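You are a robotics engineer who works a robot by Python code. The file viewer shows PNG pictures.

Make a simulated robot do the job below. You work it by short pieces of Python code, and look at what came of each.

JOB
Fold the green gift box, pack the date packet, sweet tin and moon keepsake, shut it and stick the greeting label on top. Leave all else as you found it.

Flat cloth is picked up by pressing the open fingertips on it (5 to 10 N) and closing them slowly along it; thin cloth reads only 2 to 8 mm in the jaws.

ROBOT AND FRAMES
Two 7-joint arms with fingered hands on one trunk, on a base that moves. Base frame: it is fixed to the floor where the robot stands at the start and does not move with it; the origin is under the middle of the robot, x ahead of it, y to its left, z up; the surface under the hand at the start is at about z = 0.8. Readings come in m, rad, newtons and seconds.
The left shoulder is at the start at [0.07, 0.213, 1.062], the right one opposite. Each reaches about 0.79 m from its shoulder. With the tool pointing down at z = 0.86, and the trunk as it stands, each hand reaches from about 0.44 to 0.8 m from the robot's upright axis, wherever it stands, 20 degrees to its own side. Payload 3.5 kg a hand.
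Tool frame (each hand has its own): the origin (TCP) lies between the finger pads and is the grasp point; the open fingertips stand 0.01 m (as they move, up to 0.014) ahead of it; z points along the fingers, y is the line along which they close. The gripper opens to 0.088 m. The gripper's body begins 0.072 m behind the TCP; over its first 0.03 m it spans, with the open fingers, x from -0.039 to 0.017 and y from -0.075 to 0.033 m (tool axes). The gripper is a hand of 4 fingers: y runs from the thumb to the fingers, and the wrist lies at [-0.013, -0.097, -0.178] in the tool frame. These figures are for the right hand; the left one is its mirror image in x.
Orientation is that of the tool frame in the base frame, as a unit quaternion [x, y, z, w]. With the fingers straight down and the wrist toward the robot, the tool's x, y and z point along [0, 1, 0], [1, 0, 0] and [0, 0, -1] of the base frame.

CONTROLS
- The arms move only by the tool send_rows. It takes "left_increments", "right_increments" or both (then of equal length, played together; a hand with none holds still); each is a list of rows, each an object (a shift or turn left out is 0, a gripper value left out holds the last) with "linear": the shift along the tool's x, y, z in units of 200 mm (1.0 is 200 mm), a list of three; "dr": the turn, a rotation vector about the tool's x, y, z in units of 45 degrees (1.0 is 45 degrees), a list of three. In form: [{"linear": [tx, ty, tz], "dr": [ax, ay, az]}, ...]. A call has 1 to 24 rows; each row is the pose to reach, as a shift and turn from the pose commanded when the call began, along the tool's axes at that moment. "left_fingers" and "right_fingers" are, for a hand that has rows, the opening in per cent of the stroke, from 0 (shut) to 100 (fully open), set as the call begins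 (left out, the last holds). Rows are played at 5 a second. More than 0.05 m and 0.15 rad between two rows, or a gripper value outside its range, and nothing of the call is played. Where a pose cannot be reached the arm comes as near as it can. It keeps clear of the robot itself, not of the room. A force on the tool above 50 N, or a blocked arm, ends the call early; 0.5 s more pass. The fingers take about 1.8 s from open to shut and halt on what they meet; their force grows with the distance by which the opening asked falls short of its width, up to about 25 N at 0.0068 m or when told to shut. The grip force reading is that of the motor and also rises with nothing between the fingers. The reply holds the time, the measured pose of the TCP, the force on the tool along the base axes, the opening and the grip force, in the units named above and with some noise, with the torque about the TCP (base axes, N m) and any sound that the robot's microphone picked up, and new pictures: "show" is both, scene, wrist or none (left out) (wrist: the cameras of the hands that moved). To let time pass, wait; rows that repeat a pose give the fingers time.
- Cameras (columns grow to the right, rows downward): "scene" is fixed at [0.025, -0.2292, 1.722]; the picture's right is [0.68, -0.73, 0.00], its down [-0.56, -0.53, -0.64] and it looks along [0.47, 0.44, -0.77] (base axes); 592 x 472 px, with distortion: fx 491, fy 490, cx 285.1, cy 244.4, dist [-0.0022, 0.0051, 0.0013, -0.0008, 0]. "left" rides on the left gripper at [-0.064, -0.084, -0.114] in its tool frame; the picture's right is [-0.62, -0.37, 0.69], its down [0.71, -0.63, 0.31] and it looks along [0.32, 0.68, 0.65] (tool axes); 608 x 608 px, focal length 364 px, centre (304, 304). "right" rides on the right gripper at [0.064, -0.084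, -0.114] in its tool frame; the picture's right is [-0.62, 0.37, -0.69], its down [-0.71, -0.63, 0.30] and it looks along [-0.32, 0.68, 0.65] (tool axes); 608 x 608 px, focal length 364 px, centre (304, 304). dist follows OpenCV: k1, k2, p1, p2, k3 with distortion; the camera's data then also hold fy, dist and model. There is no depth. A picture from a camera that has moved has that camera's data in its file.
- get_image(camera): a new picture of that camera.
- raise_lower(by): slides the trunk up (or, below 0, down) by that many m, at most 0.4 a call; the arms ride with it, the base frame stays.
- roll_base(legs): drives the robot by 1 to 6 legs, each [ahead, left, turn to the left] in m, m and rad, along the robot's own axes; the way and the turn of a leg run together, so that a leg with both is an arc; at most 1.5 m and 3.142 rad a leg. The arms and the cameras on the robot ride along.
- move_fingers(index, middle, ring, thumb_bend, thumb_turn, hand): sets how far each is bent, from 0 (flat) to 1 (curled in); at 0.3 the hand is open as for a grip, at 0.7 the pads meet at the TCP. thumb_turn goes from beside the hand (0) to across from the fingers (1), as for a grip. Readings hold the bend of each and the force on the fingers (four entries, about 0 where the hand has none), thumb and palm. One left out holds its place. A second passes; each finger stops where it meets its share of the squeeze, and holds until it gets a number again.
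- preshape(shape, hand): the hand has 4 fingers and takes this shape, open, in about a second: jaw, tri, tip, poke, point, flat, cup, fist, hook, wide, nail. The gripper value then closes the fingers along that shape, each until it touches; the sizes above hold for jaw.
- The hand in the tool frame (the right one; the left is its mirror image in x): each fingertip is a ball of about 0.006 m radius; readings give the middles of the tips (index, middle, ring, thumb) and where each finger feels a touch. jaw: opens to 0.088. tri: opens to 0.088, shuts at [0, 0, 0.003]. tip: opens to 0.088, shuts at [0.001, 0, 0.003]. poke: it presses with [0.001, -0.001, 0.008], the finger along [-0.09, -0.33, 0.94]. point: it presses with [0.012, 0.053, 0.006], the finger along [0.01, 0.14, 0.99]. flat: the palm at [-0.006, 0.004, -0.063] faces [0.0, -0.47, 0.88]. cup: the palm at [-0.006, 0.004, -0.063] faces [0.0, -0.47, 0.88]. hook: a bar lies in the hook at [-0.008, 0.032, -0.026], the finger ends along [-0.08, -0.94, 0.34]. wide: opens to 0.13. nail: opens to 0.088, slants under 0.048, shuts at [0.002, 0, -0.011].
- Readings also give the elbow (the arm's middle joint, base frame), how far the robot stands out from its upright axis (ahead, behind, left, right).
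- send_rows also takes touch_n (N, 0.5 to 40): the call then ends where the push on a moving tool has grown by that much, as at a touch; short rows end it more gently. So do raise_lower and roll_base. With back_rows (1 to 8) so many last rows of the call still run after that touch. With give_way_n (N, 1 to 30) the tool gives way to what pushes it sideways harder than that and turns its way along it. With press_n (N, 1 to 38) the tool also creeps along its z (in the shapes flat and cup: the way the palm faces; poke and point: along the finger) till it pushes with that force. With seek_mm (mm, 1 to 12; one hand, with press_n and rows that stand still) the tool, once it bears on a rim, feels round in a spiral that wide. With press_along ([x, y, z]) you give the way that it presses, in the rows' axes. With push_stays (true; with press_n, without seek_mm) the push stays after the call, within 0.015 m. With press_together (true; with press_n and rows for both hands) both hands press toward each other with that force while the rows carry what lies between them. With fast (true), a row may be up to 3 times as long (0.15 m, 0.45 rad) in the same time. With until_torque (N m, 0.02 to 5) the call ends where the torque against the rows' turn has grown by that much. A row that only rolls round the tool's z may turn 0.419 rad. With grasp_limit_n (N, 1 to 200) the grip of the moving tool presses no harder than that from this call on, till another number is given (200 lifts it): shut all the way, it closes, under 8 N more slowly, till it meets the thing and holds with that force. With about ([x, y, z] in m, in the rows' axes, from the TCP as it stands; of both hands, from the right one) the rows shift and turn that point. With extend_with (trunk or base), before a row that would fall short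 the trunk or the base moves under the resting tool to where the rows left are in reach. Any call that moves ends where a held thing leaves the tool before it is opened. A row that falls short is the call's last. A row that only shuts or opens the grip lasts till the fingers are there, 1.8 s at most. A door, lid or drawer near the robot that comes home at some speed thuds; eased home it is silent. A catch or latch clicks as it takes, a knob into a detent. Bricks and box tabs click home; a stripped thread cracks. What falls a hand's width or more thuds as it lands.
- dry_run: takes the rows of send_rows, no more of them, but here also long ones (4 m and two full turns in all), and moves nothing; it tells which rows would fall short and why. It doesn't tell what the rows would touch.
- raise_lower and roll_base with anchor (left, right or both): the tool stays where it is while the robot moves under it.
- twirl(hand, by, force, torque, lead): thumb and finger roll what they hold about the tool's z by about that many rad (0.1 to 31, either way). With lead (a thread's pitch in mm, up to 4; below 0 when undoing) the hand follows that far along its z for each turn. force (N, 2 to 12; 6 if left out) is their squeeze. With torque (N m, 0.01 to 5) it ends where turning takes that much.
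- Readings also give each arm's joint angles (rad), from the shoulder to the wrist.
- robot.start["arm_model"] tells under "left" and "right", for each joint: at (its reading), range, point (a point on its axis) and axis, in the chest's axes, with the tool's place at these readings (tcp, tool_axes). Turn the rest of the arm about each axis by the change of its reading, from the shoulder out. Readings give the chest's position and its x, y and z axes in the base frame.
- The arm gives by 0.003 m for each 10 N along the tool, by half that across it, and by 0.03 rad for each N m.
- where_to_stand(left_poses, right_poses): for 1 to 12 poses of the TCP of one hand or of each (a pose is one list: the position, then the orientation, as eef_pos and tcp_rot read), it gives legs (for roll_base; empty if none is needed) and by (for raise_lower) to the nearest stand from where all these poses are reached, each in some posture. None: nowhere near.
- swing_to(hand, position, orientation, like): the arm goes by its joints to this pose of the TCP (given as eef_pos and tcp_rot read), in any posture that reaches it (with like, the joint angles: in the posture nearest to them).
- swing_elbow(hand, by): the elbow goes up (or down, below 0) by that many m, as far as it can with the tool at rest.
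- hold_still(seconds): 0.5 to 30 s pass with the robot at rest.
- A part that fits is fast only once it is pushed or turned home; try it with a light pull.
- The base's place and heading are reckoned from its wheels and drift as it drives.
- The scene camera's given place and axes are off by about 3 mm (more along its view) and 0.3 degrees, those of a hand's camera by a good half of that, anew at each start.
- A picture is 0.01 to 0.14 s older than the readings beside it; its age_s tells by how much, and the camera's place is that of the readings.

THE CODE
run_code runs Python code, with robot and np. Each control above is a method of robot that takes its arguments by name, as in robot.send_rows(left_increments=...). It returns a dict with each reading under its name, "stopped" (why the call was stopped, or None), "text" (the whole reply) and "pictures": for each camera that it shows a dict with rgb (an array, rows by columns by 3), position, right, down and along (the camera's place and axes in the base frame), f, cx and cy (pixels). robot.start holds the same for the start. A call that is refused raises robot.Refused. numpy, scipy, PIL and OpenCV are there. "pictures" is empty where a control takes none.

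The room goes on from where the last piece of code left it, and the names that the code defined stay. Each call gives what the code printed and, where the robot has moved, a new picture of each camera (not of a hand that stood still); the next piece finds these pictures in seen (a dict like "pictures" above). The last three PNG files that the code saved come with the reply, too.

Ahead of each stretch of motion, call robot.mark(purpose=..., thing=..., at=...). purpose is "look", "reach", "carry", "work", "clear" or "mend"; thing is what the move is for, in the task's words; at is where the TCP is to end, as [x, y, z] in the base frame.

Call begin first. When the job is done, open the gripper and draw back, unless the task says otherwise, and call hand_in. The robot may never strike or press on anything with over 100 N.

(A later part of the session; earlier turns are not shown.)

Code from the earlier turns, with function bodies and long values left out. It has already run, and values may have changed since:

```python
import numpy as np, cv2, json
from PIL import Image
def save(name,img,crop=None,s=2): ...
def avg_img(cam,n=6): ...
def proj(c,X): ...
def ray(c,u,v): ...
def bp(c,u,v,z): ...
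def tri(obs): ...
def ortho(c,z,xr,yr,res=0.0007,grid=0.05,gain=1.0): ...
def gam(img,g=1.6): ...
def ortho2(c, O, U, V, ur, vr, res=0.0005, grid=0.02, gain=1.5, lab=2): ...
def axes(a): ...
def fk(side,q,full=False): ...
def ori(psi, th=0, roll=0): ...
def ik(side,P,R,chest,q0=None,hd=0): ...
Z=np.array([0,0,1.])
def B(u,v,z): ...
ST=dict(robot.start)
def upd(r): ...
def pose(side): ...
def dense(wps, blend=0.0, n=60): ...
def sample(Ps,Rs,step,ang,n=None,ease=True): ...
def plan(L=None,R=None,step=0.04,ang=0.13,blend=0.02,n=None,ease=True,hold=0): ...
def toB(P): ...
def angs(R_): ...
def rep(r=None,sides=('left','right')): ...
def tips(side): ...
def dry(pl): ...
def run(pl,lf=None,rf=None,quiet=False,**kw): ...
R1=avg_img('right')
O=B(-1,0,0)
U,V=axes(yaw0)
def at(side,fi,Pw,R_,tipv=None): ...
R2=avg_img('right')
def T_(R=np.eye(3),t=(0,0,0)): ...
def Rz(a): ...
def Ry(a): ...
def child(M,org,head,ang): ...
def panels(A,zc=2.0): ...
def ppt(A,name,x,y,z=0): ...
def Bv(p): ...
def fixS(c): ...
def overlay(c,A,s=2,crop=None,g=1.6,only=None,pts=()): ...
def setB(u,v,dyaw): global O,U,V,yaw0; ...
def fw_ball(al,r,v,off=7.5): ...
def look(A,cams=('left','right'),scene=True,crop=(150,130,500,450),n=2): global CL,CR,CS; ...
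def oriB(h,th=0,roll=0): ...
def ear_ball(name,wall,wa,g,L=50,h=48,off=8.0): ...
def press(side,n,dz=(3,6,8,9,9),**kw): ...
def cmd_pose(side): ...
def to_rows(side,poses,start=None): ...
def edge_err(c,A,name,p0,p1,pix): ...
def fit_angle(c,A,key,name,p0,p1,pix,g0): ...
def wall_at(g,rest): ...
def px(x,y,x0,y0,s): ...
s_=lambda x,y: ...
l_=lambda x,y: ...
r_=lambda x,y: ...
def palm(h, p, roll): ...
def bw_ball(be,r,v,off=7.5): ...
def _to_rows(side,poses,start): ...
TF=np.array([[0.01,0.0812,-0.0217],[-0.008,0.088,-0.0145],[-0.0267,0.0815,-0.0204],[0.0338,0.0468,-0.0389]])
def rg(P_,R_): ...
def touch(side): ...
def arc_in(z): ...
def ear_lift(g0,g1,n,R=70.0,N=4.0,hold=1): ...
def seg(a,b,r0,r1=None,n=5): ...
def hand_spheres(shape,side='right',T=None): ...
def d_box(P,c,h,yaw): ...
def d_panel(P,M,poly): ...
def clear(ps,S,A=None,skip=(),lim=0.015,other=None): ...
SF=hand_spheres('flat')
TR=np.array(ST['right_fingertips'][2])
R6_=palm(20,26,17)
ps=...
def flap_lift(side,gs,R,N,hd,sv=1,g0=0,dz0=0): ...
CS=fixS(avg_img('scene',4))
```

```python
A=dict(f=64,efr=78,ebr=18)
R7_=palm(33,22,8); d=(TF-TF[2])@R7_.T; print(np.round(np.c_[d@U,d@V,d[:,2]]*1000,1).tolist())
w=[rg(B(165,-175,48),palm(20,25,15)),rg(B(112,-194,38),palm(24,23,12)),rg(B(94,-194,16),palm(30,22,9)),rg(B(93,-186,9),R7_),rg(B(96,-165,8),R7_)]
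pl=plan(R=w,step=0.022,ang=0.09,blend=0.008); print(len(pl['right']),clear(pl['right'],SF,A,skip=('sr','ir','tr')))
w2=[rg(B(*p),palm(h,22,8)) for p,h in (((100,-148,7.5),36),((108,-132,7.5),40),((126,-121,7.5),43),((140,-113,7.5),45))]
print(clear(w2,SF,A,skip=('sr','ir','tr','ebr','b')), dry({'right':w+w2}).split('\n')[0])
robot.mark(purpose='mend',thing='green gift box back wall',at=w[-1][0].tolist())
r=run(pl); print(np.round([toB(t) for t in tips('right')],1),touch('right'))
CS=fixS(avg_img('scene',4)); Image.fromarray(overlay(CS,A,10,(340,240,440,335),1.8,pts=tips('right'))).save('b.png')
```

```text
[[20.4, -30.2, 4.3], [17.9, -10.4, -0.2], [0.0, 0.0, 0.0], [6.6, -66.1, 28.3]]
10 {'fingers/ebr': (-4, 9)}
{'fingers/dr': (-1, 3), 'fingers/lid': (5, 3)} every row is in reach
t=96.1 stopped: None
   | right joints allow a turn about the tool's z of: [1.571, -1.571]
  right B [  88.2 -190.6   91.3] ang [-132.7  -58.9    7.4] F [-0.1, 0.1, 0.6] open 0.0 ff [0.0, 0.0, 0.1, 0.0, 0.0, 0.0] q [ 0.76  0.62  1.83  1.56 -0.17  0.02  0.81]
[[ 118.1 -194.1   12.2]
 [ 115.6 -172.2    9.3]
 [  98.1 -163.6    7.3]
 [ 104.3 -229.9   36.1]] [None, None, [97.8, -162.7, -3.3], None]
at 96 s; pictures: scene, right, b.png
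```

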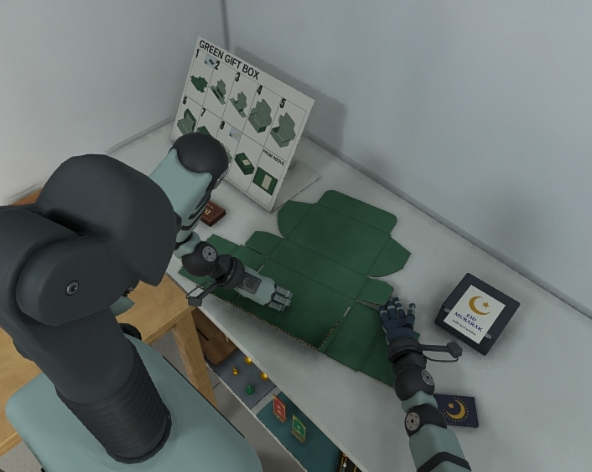

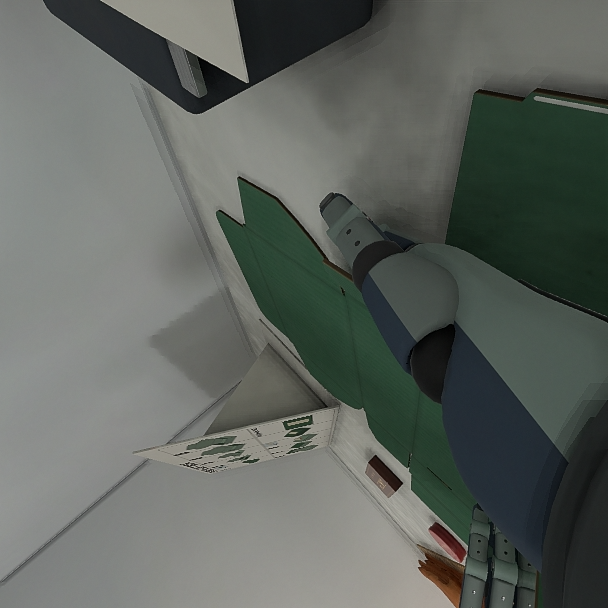

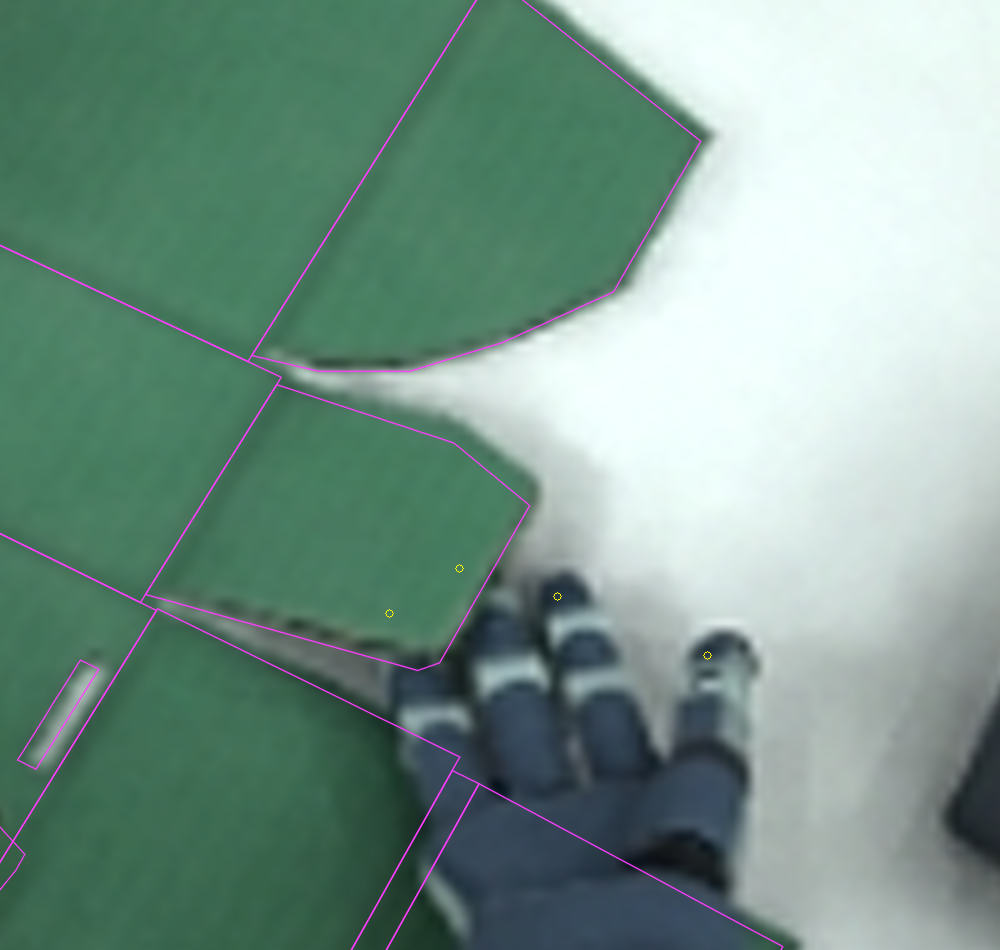

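```python
w2=[rg(B(*p),palm(h,22,8)) for p,h in (((99,-148,7),37),((106,-133,7),41),((122,-123,7),44),((134,-117,7),46))]
robot.mark(purpose='work',thing='green gift box back wall',at=w2[-1][0].tolist())
r=run(plan(R=w2,step=0.006,ang=0.05,blend=0.005,hold=2)); print(np.round([toB(t) for t in tips('right')],1),touch('right'))
look(dict(f=64,efr=78,ebr=45,b=6),('right',),crop=(260,170,460,360))
```

```text
t=99.6 stopped: None
   | right joints allow a turn about the tool's z of: [0.698, -1.396]
  right B [ 128.4 -149.7   89.4] ang [-118.9  -60.2    7.3] F [-4.1, -7.8, 2.7] open 0.0 ff [0.0, 0.0, 12.2, 0.0, 0.0, 0.0] q [ 0.94  0.43  1.77  1.2   0.02 -0.29  0.87]
[[ 157.1 -147.3    9.8]
 [ 149.5 -126.7    6.7]
 [ 129.8 -121.4    5.2]
 [ 152.5 -184.9   34.4]] [None, None, [129.0, -120.3, 4.0], None]
at 100 s; pictures: scene, right, a.png, b.png
```

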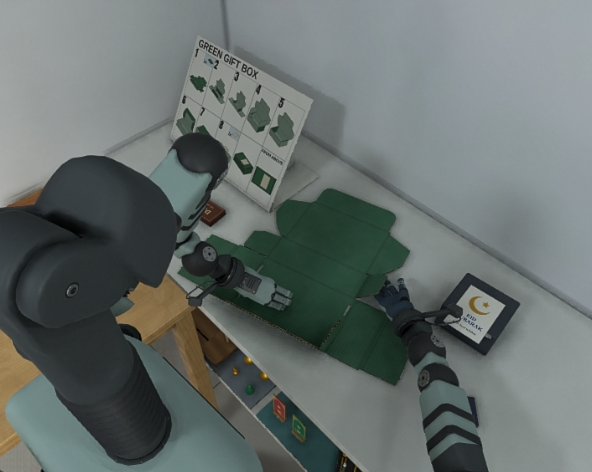

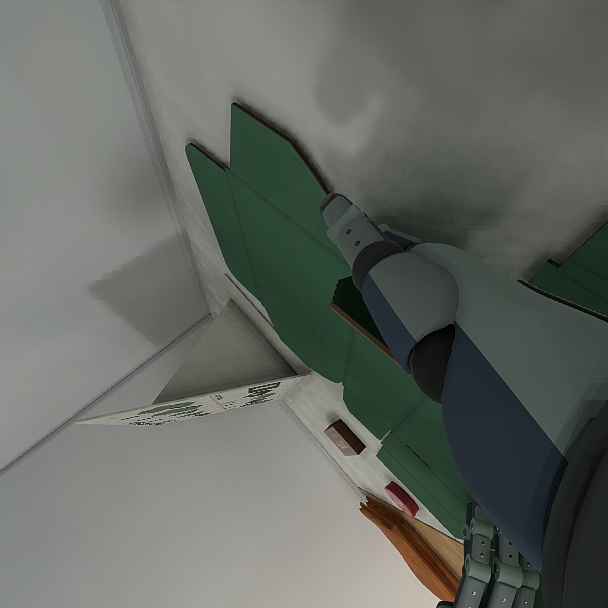

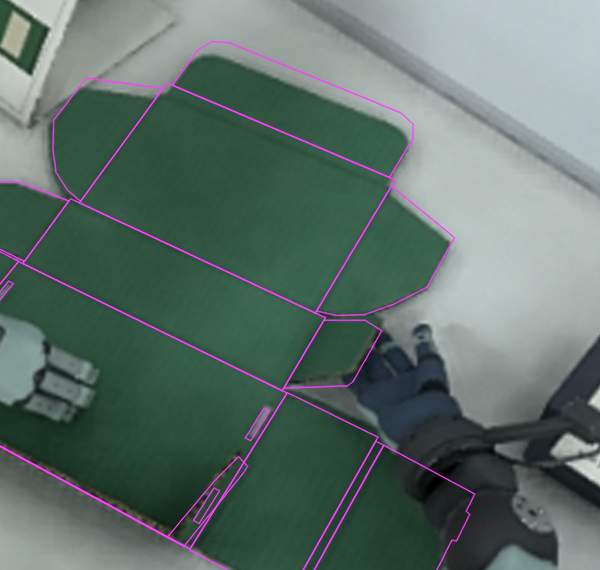

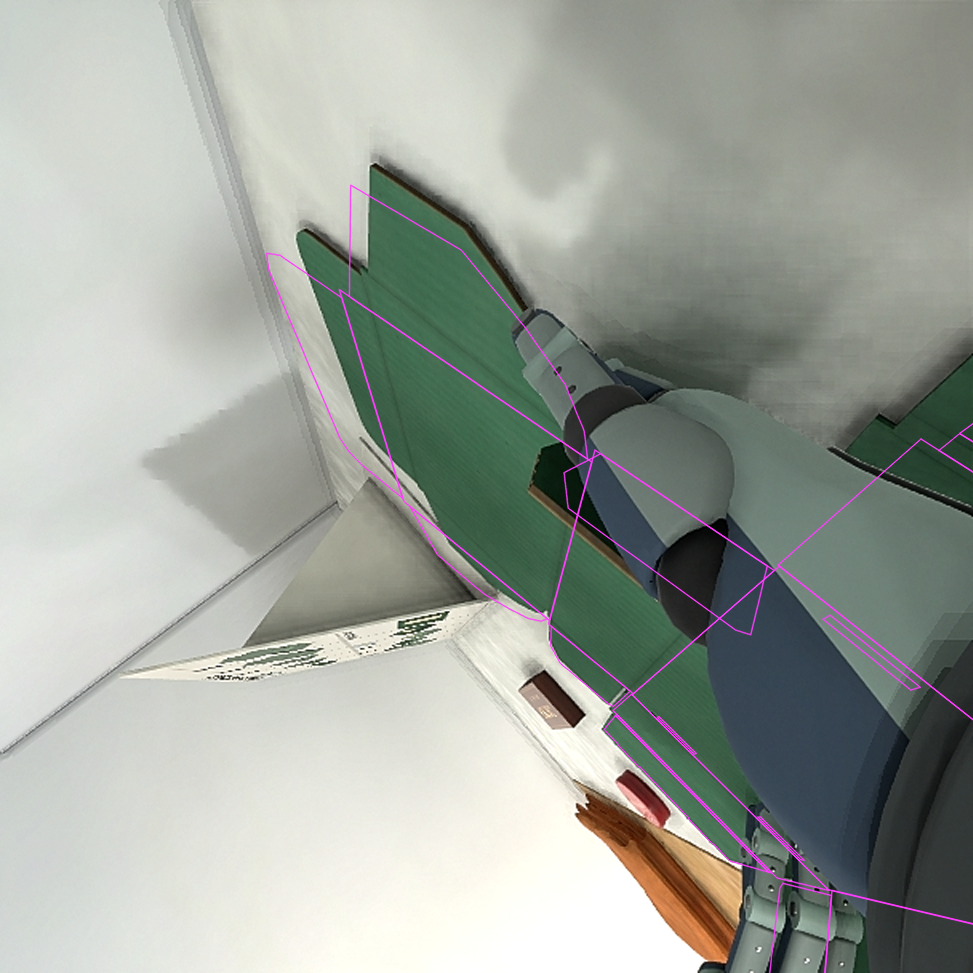

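```python
TR=np.array(ST['right_fingertips'][2]); b0=toB(tips('right')[2]); print(b0,ST['right_fingertips'])
def ring_arc(be,v=None,dr=0):
    du,dz=b0[0]-76,b0[2]-1; r_=np.hypot(du,dz)+dr; a=np.arctan2(dz,du)+np.radians(be)
    return B(76+r_*np.cos(a),b0[1] if v is None else v,1+r_*np.sin(a))
Pc,Rc=cmd_pose('right'); Pm,_=pose('right')
bs=[1.5,3,5,7.5,10,13,16,19,22,25,28,28,28]
ps=[at('right',2,ring_arc(b)+(Pc-Pm)*np.array([1,1,0]),palm(46,22+b*0.25,8-max(b-4,0)*0.8),TR) for b in bs]
Tn=np.array(ST['right_fingertips'])
def below(p,be):
    q=np.array([toB(p[0]+p[1]@t) for t in Tn]); a=np.radians(be)
    return np.round(np.c_[(q[:,0]-76)*np.cos(a)+(q[:,2]-1)*np.sin(a),q[:,1],(q[:,0]-76)*np.sin(a)-(q[:,2]-1)*np.cos(a),q[:,2]]).tolist()
for i in (0,4,7,10): print(bs[i],'r,v,below,z',below(ps[i],bs[i]))
print(clear(ps,SF,[dict(f=64,efr=78,ebr=55,b=b) for b in bs],skip=('sr','ir','tr','ebr','b')))
p2=at('right',2,ring_arc(28),palm(78,36,-8),TR); print(below(p2,28),clear([p2],SF,dict(f=64,efr=78,ebr=55,b=28),skip=('sr','ir','tr')))
```

```text
[ 129.7554 -121.3744    5.1797] [[0.01, 0.0812, -0.0217], [-0.0094, 0.087, -0.0126], [-0.0279, 0.082, -0.0198], [0.0338, 0.0468, -0.0389]]
1.5 r,v,below,z [[82.0, -146.0, -8.0, 11.0], [75.0, -125.0, -5.0, 8.0], [55.0, -120.0, -4.0, 7.0], [78.0, -184.0, -32.0, 35.0]]
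10 r,v,below,z [[81.0, -147.0, -1.0, 16.0], [74.0, -126.0, -0.0, 14.0], [55.0, -120.0, -4.0, 14.0], [81.0, -185.0, -25.0, 40.0]]
19 r,v,below,z [[78.0, -148.0, 7.0, 20.0], [72.0, -127.0, 5.0, 20.0], [55.0, -120.0, -4.0, 22.0], [81.0, -188.0, -16.0, 42.0]]
28 r,v,below,z [[72.0, -149.0, 13.0, 23.0], [69.0, -128.0, 9.0, 25.0], [55.0, -120.0, -4.0, 30.0], [78.0, -189.0, -7.0, 44.0]]
{'fingers/lid': (14, 2), 'fingers/dr': (-2, 2)}
[[83.0, -134.0, 16.0, 26.0], [69.0, -119.0, 9.0, 25.0], [54.0, -121.0, -4.0, 30.0], [111.0, -167.0, 2.0, 51.0]] {'fingers/b': (1, 0), 'fingers/ebr': (-3, 0), 'fingers/lid': (12, 0), 'fingers/dr': (4, 0), 'thumb/dr': (2, 0)}
at 100 s; pictures: none, as the robot has not moved
```

```python
robot.mark(purpose='work',thing='green gift box back wall',at=ps[-1][0].tolist())
r=run({'right':ps},press_n=6,press_along=(Rc.T@V).tolist()); print(np.round([toB(t) for t in tips('right')],1),touch('right'))
look(dict(f=64,efr=78,ebr=55,b=26),('right',),crop=(260,130,460,360))
```

```text
t=102.7 stopped: None
   | right joints allow a turn about the tool's z of: [1.222, -1.745]
  right B [ 140.6 -152.5  107.3] ang [-128.2  -63.9   -9.8] F [-0.8, -0.9, 0.7] open 0.0 ff [0.0, 0.0, 1.1, 0.1, 0.1, 0.1] q [ 0.94  0.46  1.87  1.37  0.13 -0.02  1.18]
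[[ 148.3 -140.4   23.9]
 [ 143.7 -120.1   24.9]
 [ 128.2 -107.3   42.2]
 [ 143.5 -180.8   43.7]] [None, None, [127.2, -101.7, 38.5], None]
at 103 s; pictures: scene, right, left, a.png, b.png
```

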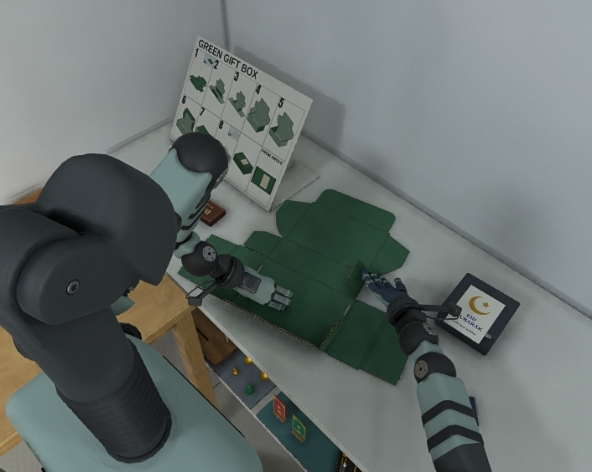

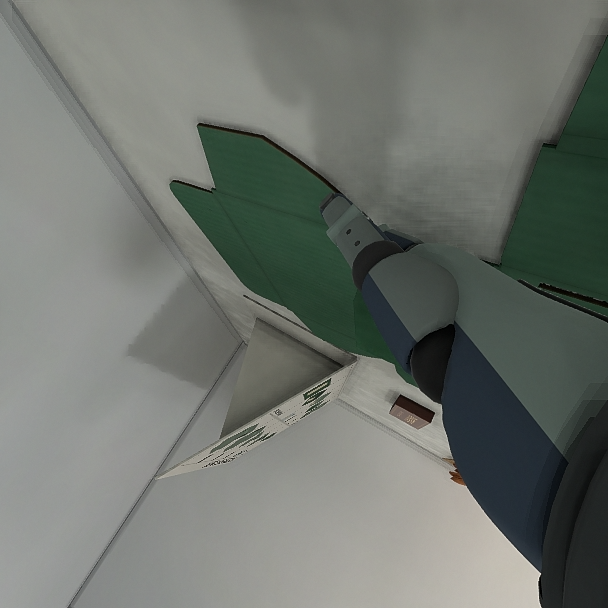

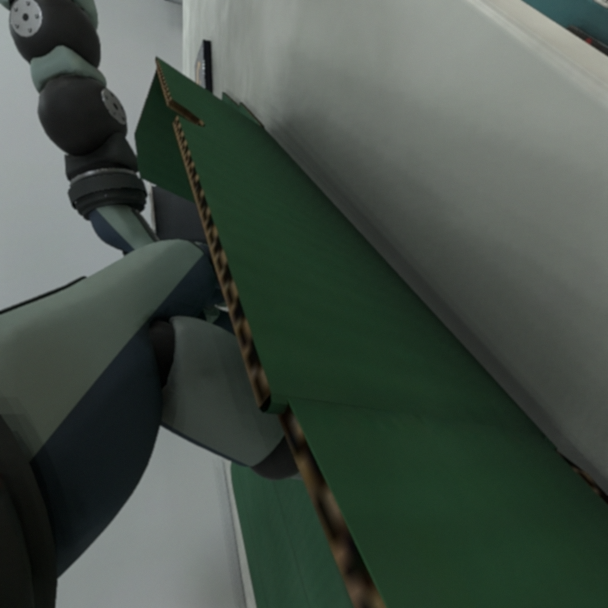

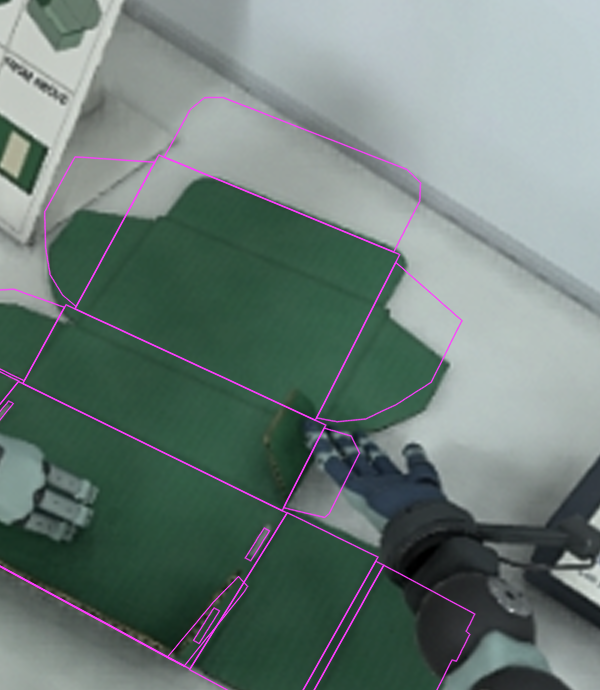

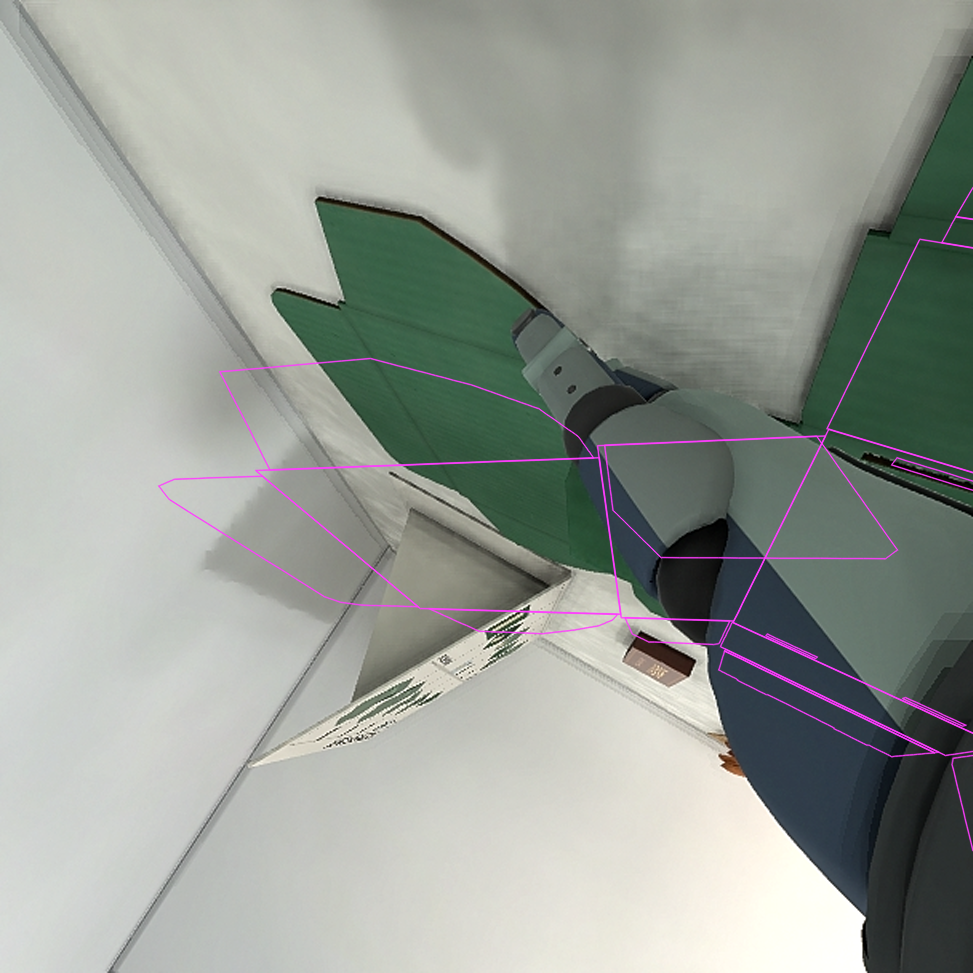

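```python
CS=fixS(avg_img('scene',8))
Image.fromarray(ortho2(CS,O+[0,0,0.002],U,V,(-0.22,0.40),(-0.30,0.36),0.0006,grid=0.02)).save('a.png')
save('b.png',gam(R2['rgb'],1.8),(0,0,200,200),5)
save('c.png',gam(R1['rgb'],1.6),(100,0,360,260),4)
print(bp(CS,*px(134*1.0,520,150,130,3),0.78))
```

```text
[0.3231 0.3281 0.78  ]
at 103 s; pictures: a.png, b.png, c.png
```

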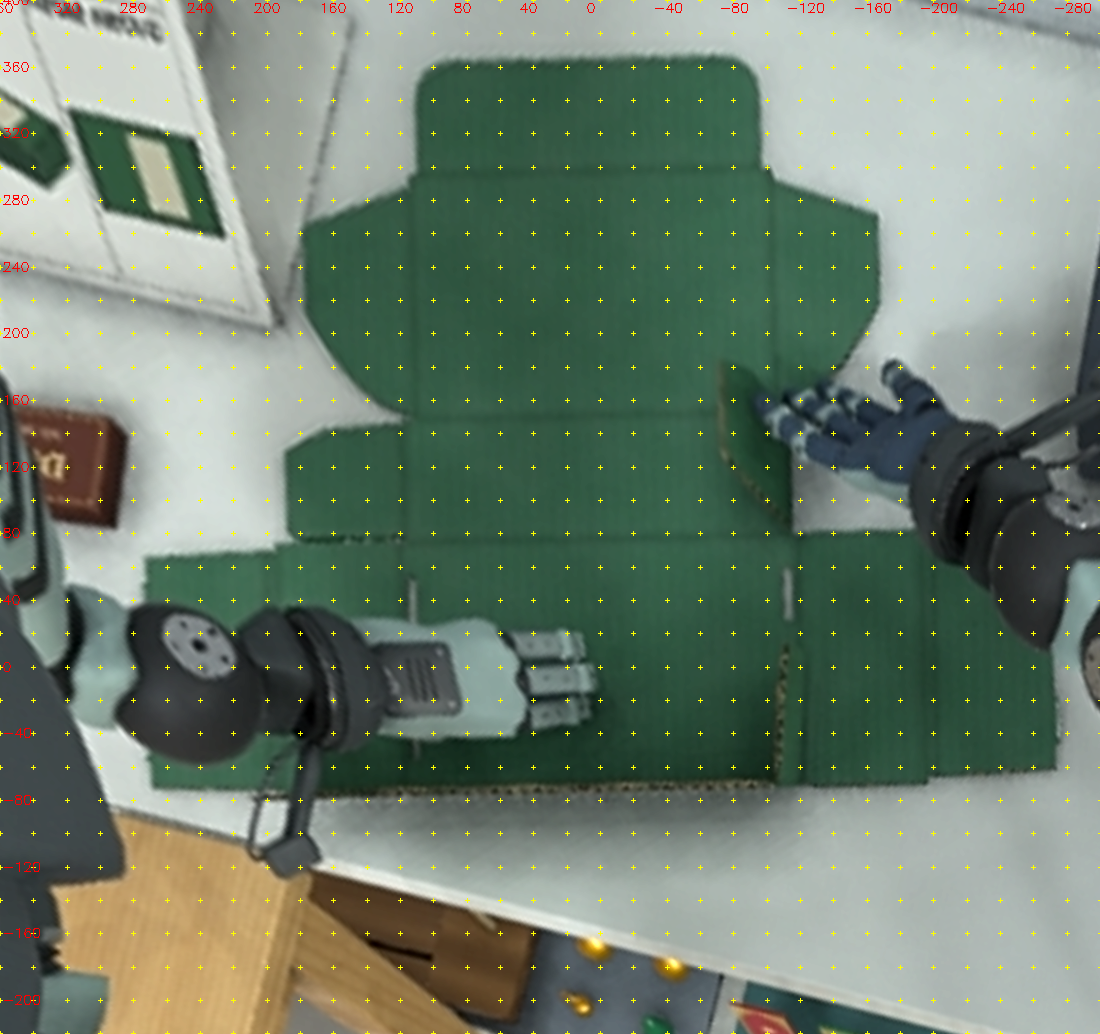

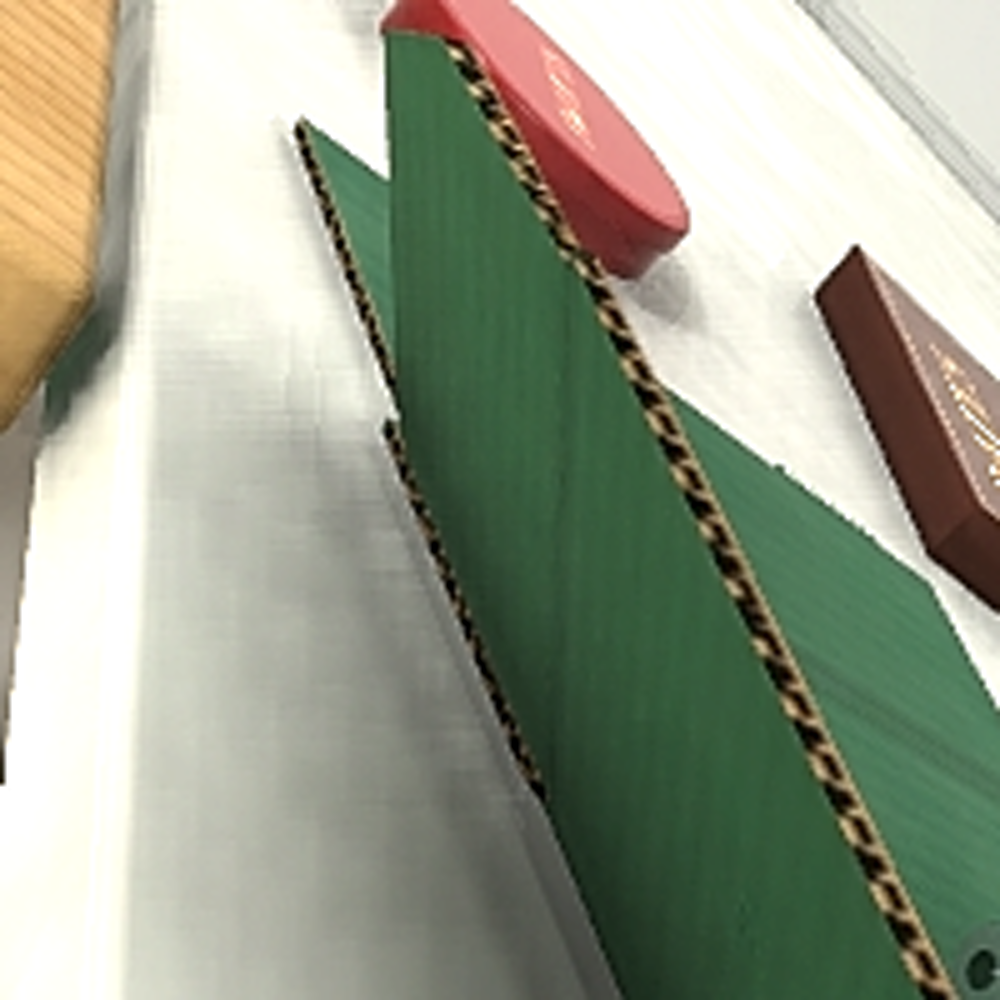

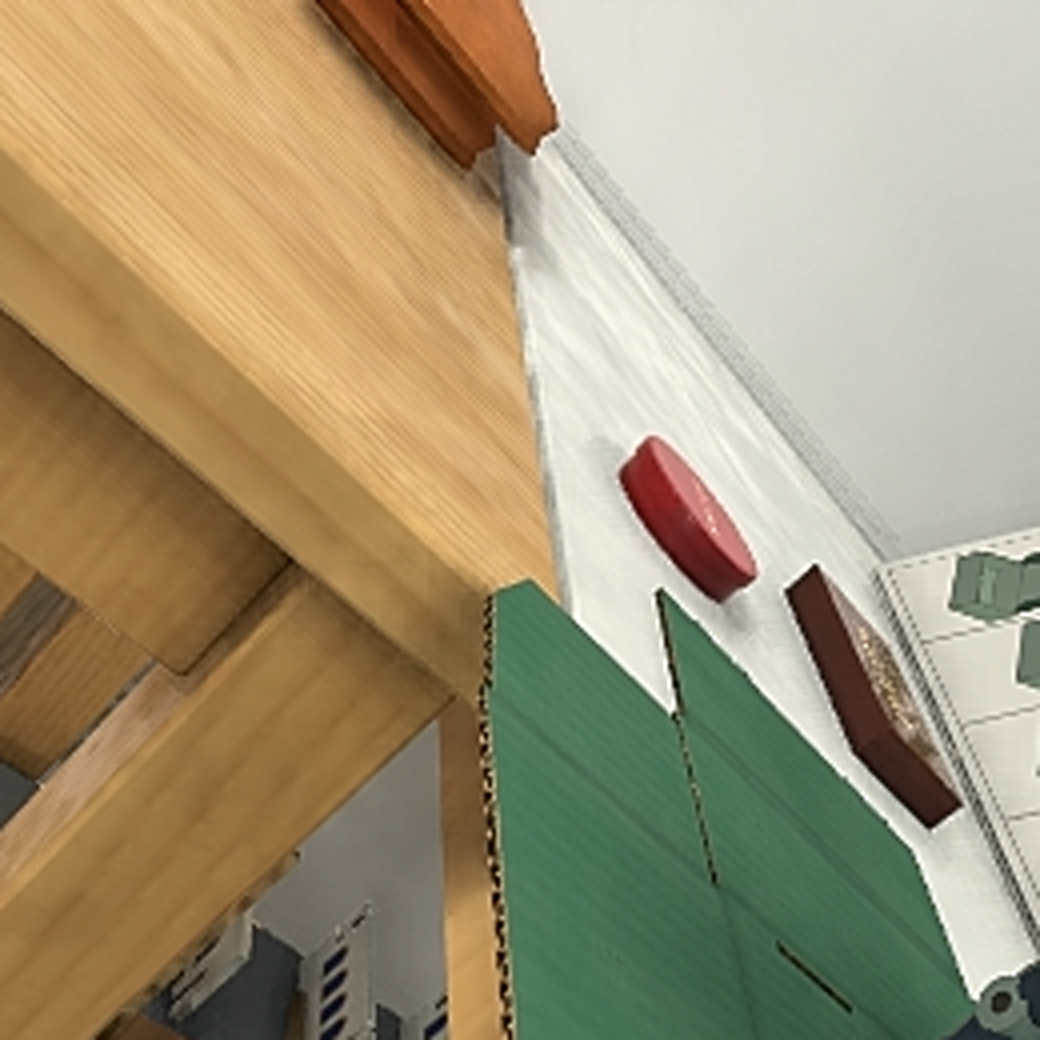

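```python
setB(2.0,1.5,0.6)
A=dict(f=64,efr=78,ebr=52)
def crank_pt(be,L=50,h=44): return Bv(ppt(dict(b=be,ebr=90),'ebr',L,h,0))
print(oriB(90,0,20)[:,2],'z of rolled hand')
w=[rg(B(118,-150,62),palm(50,28,15)),rg(B(112,-160,100),palm(62,28,70)),rg(B(125,-135,125),palm(75,30,125)),(B(112,-150,115),oriB(88,0,-10))]
pl=plan(R=w,step=0.03,ang=0.145,blend=0.02); print(len(pl['right']),clear(pl['right'],SF,A,skip=('sr','ir','tr')))
for ro in (0,10,20):
    cr=[(crank_pt(b),oriB(90,0,-ro-b*0.15)) for b in (0,20,45,70,91)]
    print(ro,dry({'right':w+[(B(116,-130,50),oriB(90,0,-ro))]+cr}).split('\n')[0])
q=np.array(ST['right_joint angles'])
for P_,R_ in w+cr:
    q,e,er,pts=ik('right',P_,R_,np.array(ST['chest position']),q); print(np.round(q,2),round(e,3),np.round(toB(P_)),'j6',np.round(toB(pts[5])))
```

```text
O [0.4685 0.1613 0.8   ] yaw 12.0
[ 0.3345  0.0711 -0.9397] z of rolled hand
27 {'body/ebr': (5, 0), 'fingers/ebr': (-7, 0)}
0 right hand would fall short: row 4, 5, 6, 7 (row 4: the arm is stretched; short by 0.047 m and 0.663 rad; another posture of the arm reaches the last pose; with extend_with the robot looks for a place from which the rows are in reach)
10 right hand would fall short: row 4, 5, 6, 7, 8, 9, 10 (row 4: the arm is stretched; short by 0.047 m and 0.663 rad; the last pose is in reach with the trunk moved by -0.05 m; with extend_with the robot looks for a place from which the rows are in reach)
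20 right hand would fall short: row 4, 5, 6, 7, 8, 9, 10 (row 4: the arm is stretched; short by 0.047 m and 0.663 rad; no clear posture reaches the last pose from here; it does with the base 0.1 m ahead and 0.0 to the left; it does with the tool turned by [0.384, -0.297, -0.209] rad about the base axes; with extend_with the robot looks for a place from which the rows are in reach)
[ 1.13  0.55  1.74  1.33  0.21 -0.32  0.88] 0.0 [ 116. -166.  149.] j6 [  -7. -326.  163.]
[ 1.51  0.48  1.28  1.17  0.18 -0.82  0.15] 0.0 [  54. -156.  167.] j6 [  33. -351.  218.]
[ 1.71  0.2   0.82  0.88 -0.11 -1.11 -0.54] 0.0 [  44. -168.  137.] j6 [  80. -325.  262.]
[ 1.56 -0.21  0.65  0.2   0.   -1.36 -1.46] 0.007 [ 112. -150.  115.] j6 [ 119. -251.  291.]
[ 1.45 -0.25  0.65  0.2   0.   -1.2  -1.44] 0.017 [ 119. -114.   52.] j6 [ 108. -220.  230.]
[ 1.47 -0.25  0.66  0.2   0.   -1.3  -1.39] 0.014 [  99. -114.   64.] j6 [ 110. -221.  238.]
[ 1.46 -0.25  0.66  0.2   0.   -1.42 -1.34] 0.011 [  70. -115.   68.] j6 [ 109. -221.  237.]
[ 1.43 -0.25  0.67  0.2   0.   -1.5  -1.3 ] 0.008 [  43. -114.   60.] j6 [ 106. -219.  221.]
[ 1.4  -0.25  0.66  0.2   0.   -1.54 -1.29] 0.007 [  24. -114.   45.] j6 [ 101. -219.  200.]
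at 103 s; pictures: scene
```

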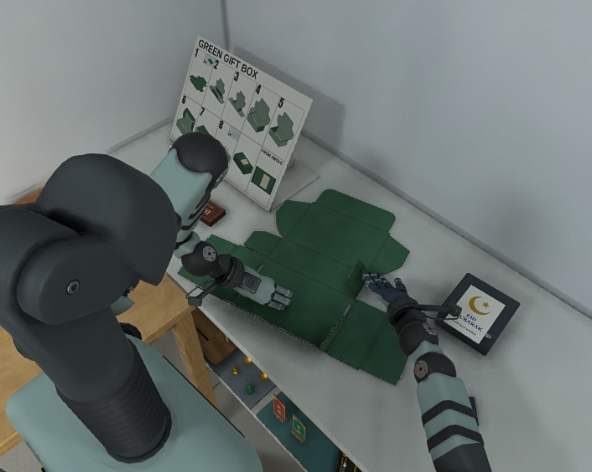

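```python
w=[rg(B(118,-155,62),palm(50,28,15)),rg(B(112,-165,100),palm(60,28,70)),rg(B(135,-115,115),palm(70,30,125)),(B(112,-140,105),oriB(86,0,18))]
pl=plan(R=w,step=0.03,ang=0.145,blend=0.02); print(len(pl['right']),clear(pl['right'],SF,A,skip=('sr','ir','tr')))
for ro in (10,18):
    cr=[(crank_pt(b),oriB(90,0,ro+b*0.12)) for b in (0,20,45,70,91)]
    print(ro,dry({'right':w+[(B(116,-130,50),oriB(90,0,ro))]+cr}).split('\n')[0])
q=np.array(ST['right_joint angles'])
for P_,R_ in w+cr:
    q,e,er,pts=ik('right',P_,R_,np.array(ST['chest position']),q); print(np.round(q,2),round(e,3),np.round(toB(P_)),'j6',np.round(toB(pts[5])))
SJ=hand_spheres('jaw',T=np.array([[5,7,3],[-9,7,3],[-23,7,0],[0,-7,3.]]))
SL=hand_spheres('jaw','left')
print(clear(cr,SJ,[dict(f=64,efr=78,ebr=90,b=b,lid=-5) for b in (0,20,45,70,91)],skip=('ebr',),other=(SL,pose('left'))))
print(clear([pose('left')]*2,SL,[dict(f=64,efr=78,ebr=90,b=b) for b in (70,91)]))
```

```text
29 {'body/ebr': (6, 0), 'fingers/ebr': (-8, 0)}
10 every row is in reach
18 every row is in reach
[ 1.13  0.56  1.74  1.33  0.21 -0.33  0.88] 0.0 [ 116. -171.  149.] j6 [  -7. -331.  163.]
[ 1.5   0.51  1.31  1.21  0.2  -0.77  0.14] 0.0 [  54. -159.  167.] j6 [  27. -353.  218.]
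[ 1.7   0.19  0.87  0.94 -0.02 -0.97 -0.54] 0.0 [  52. -141.  127.] j6 [  73. -300.  252.]
[ 1.91 -0.06  0.44  1.03 -0.3  -0.58 -1.46] 0.0 [ 112. -140.  105.] j6 [  62. -234.  278.]
[ 1.71 -0.14  0.45  0.8  -0.3  -0.65 -1.52] 0.0 [ 119. -114.   52.] j6 [  76. -211.  225.]
[ 1.84 -0.1   0.43  1.07 -0.32 -0.48 -1.55] 0.0 [  99. -114.   64.] j6 [  49. -211.  235.]
[ 1.96 -0.07  0.41  1.32 -0.33 -0.29 -1.6 ] 0.0 [  70. -115.   68.] j6 [  11. -211.  237.]
[ 2.01 -0.06  0.39  1.52 -0.34 -0.12 -1.67] 0.0 [  43. -114.   60.] j6 [ -25. -211.  225.]
[ 2.   -0.05  0.38  1.62 -0.36  0.02 -1.74] 0.0 [  24. -114.   45.] j6 [ -51. -211.  207.]
{}
{'fingers/base': (2, 0), 'thumb/base': (2, 0)}
at 103 s; pictures: scene
```

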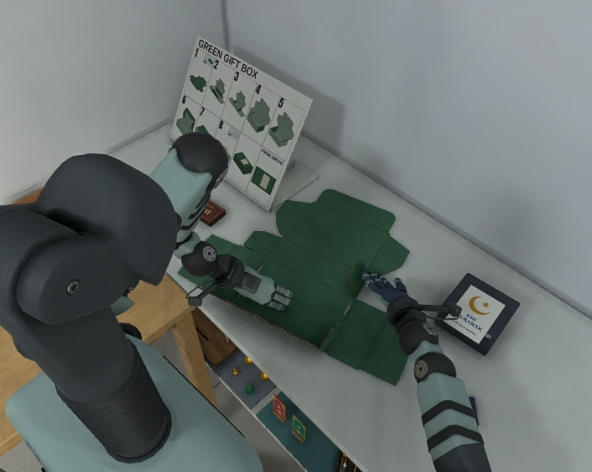

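```python
w[-1]=(B(114,-135,100),oriB(89,0,12))
robot.mark(purpose='reach',thing='green gift box back ear',at=w[-1][0].tolist())
r=run(plan(R=w,step=0.035,ang=0.148,blend=0.02))
r=upd(robot.preshape(shape='jaw',hand='right')); print(ST['right_fingertips'],ST['right_opening'])
look(dict(f=64,efr=78,ebr=52),('right',),crop=(230,170,460,400))
```

```text
t=109.9 stopped: None
   | right joints allow a turn about the tool's z of: [2.269, -0.175]
  right B [ 112.9 -134.7  101.2] ang [101.   0. -12.] F [0.2, 0.5, -0.1] open 0.0 ff [0.0, 0.2, 0.0, 0.0, 0.0, 0.0] q [ 1.8  -0.1   0.43  0.8  -0.38 -0.81 -1.36]
[[0.0053, 0.0521, 0.0009], [-0.0095, 0.0526, 0.0027], [-0.0233, 0.0531, -0.0006], [0.0088, -0.0443, 0.0032]] 0.0826
at 111 s; pictures: scene, right, a.png, b.png
```

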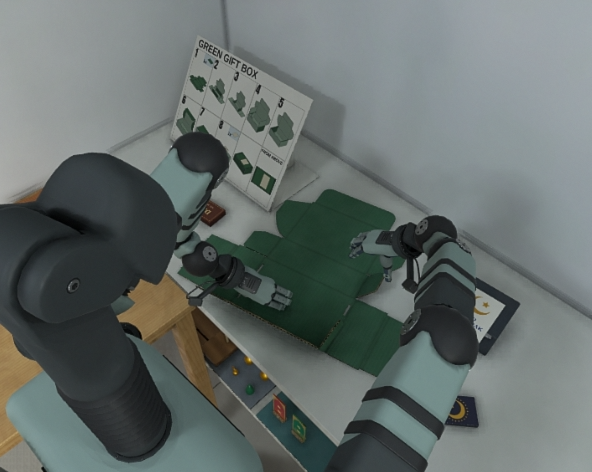

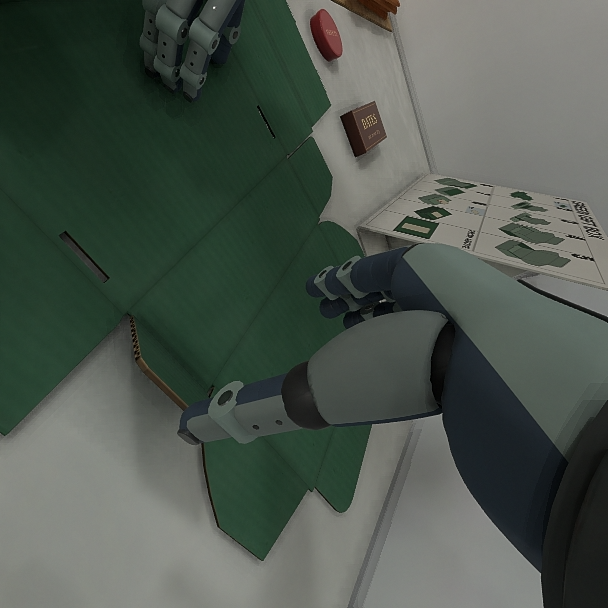

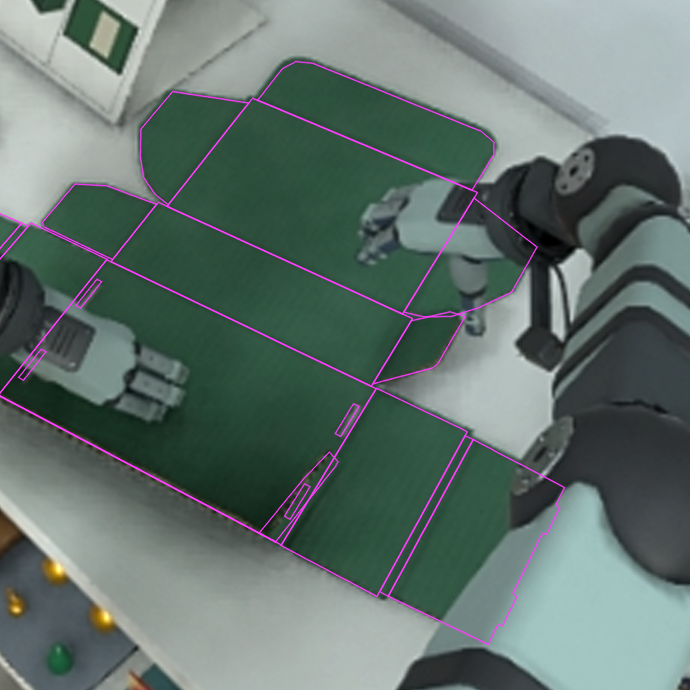

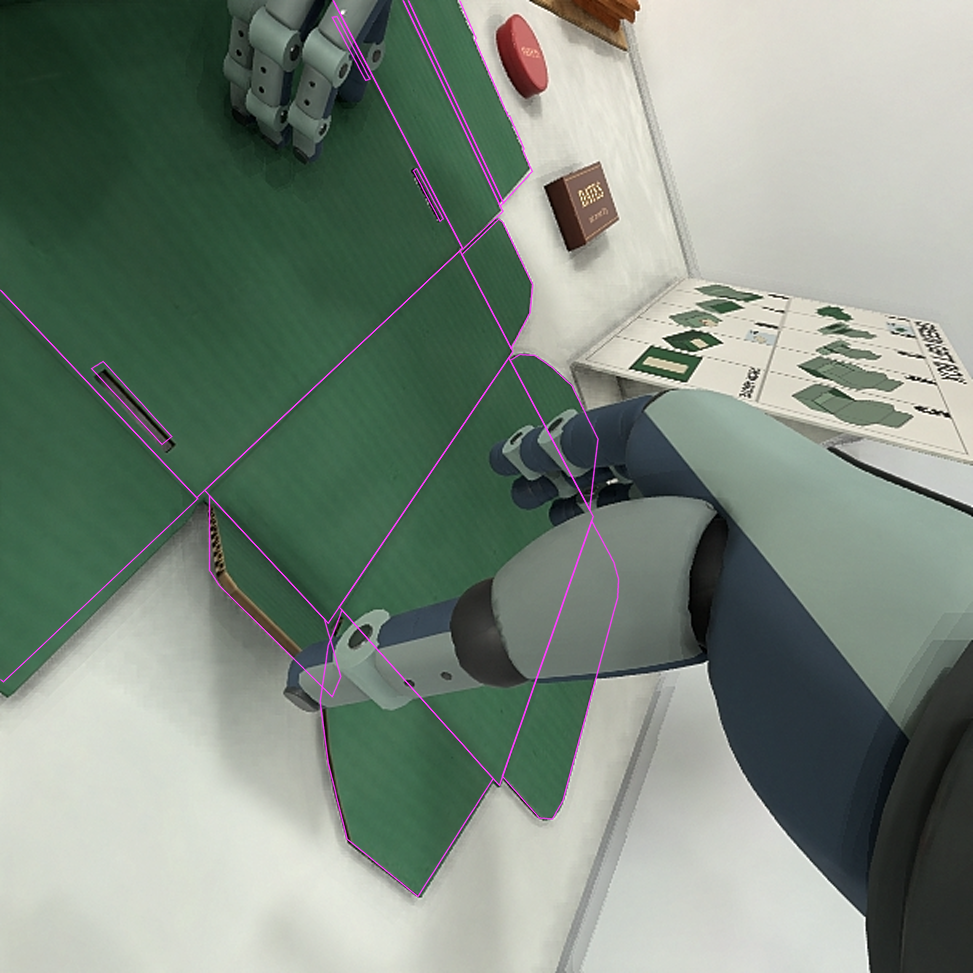

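```python
def crank_pt(be,L=48,h=38): return Bv(ppt(dict(b=be,ebr=90),'ebr',L,h,0)+[1.0,0,-1.0])
Rk=oriB(90,0,12); p0=crank_pt(0); print(toB(p0))
robot.mark(purpose='reach',thing='green gift box back ear',at=p0.tolist())
r=run(plan(R=[(B(114,-129,70),Rk),(B(114,-127,44),Rk),(B(114,-119,44),Rk)],step=0.018,blend=0.008))
r=run({'right':[(B(114,-117,45),Rk),(B(113.8,-115.5,46),Rk),(B(113.6,-114.5,47.5),Rk)]+[(p0,Rk)]*8},rf=0,grasp_limit_n=16)
print(np.round([toB(t) for t in tips('right')],1),touch('right'),ST['right_gripper_force'])
look(dict(f=64,efr=78,ebr=90),('right',),crop=(230,170,460,400))
```

```text
[ 113.5 -114.5   49. ]
t=112.3 stopped: None
   | right joints allow a turn about the tool's z of: [2.269, -0.175]
  right B [ 114.7 -118.6   45.4] ang [101.9   0.  -11.9] F [1.4, -0.4, 0.8] open 0.0877 ff [0.1, 0.0, 0.0, 0.0, 1.0, 0.1] q [ 1.63 -0.16  0.41  0.64 -0.37 -0.8  -1.4 ]
t=115.0 stopped: None
   | right joints allow a turn about the tool's z of: [2.269, -0.175]
  right B [ 113.  -116.5   48.8] ang [101.9   0.  -11.9] F [-0.6, 0.5, -0.7] open 0.0452 ff [0.0, 0.1, 0.0, 0.1, 0.1, 0.0] q [ 1.65 -0.17  0.41  0.66 -0.37 -0.79 -1.39]
[[ 108.7 -105.5   45.3]
 [ 122.  -104.4   47.5]
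 [ 135.5 -104.3   53.4]
 [ 113.4 -166.5   47.7]] [None, None, None, [107.9, -155.0, 62.6]] 0.0
at 116 s; pictures: scene, right, a.png, b.png
```

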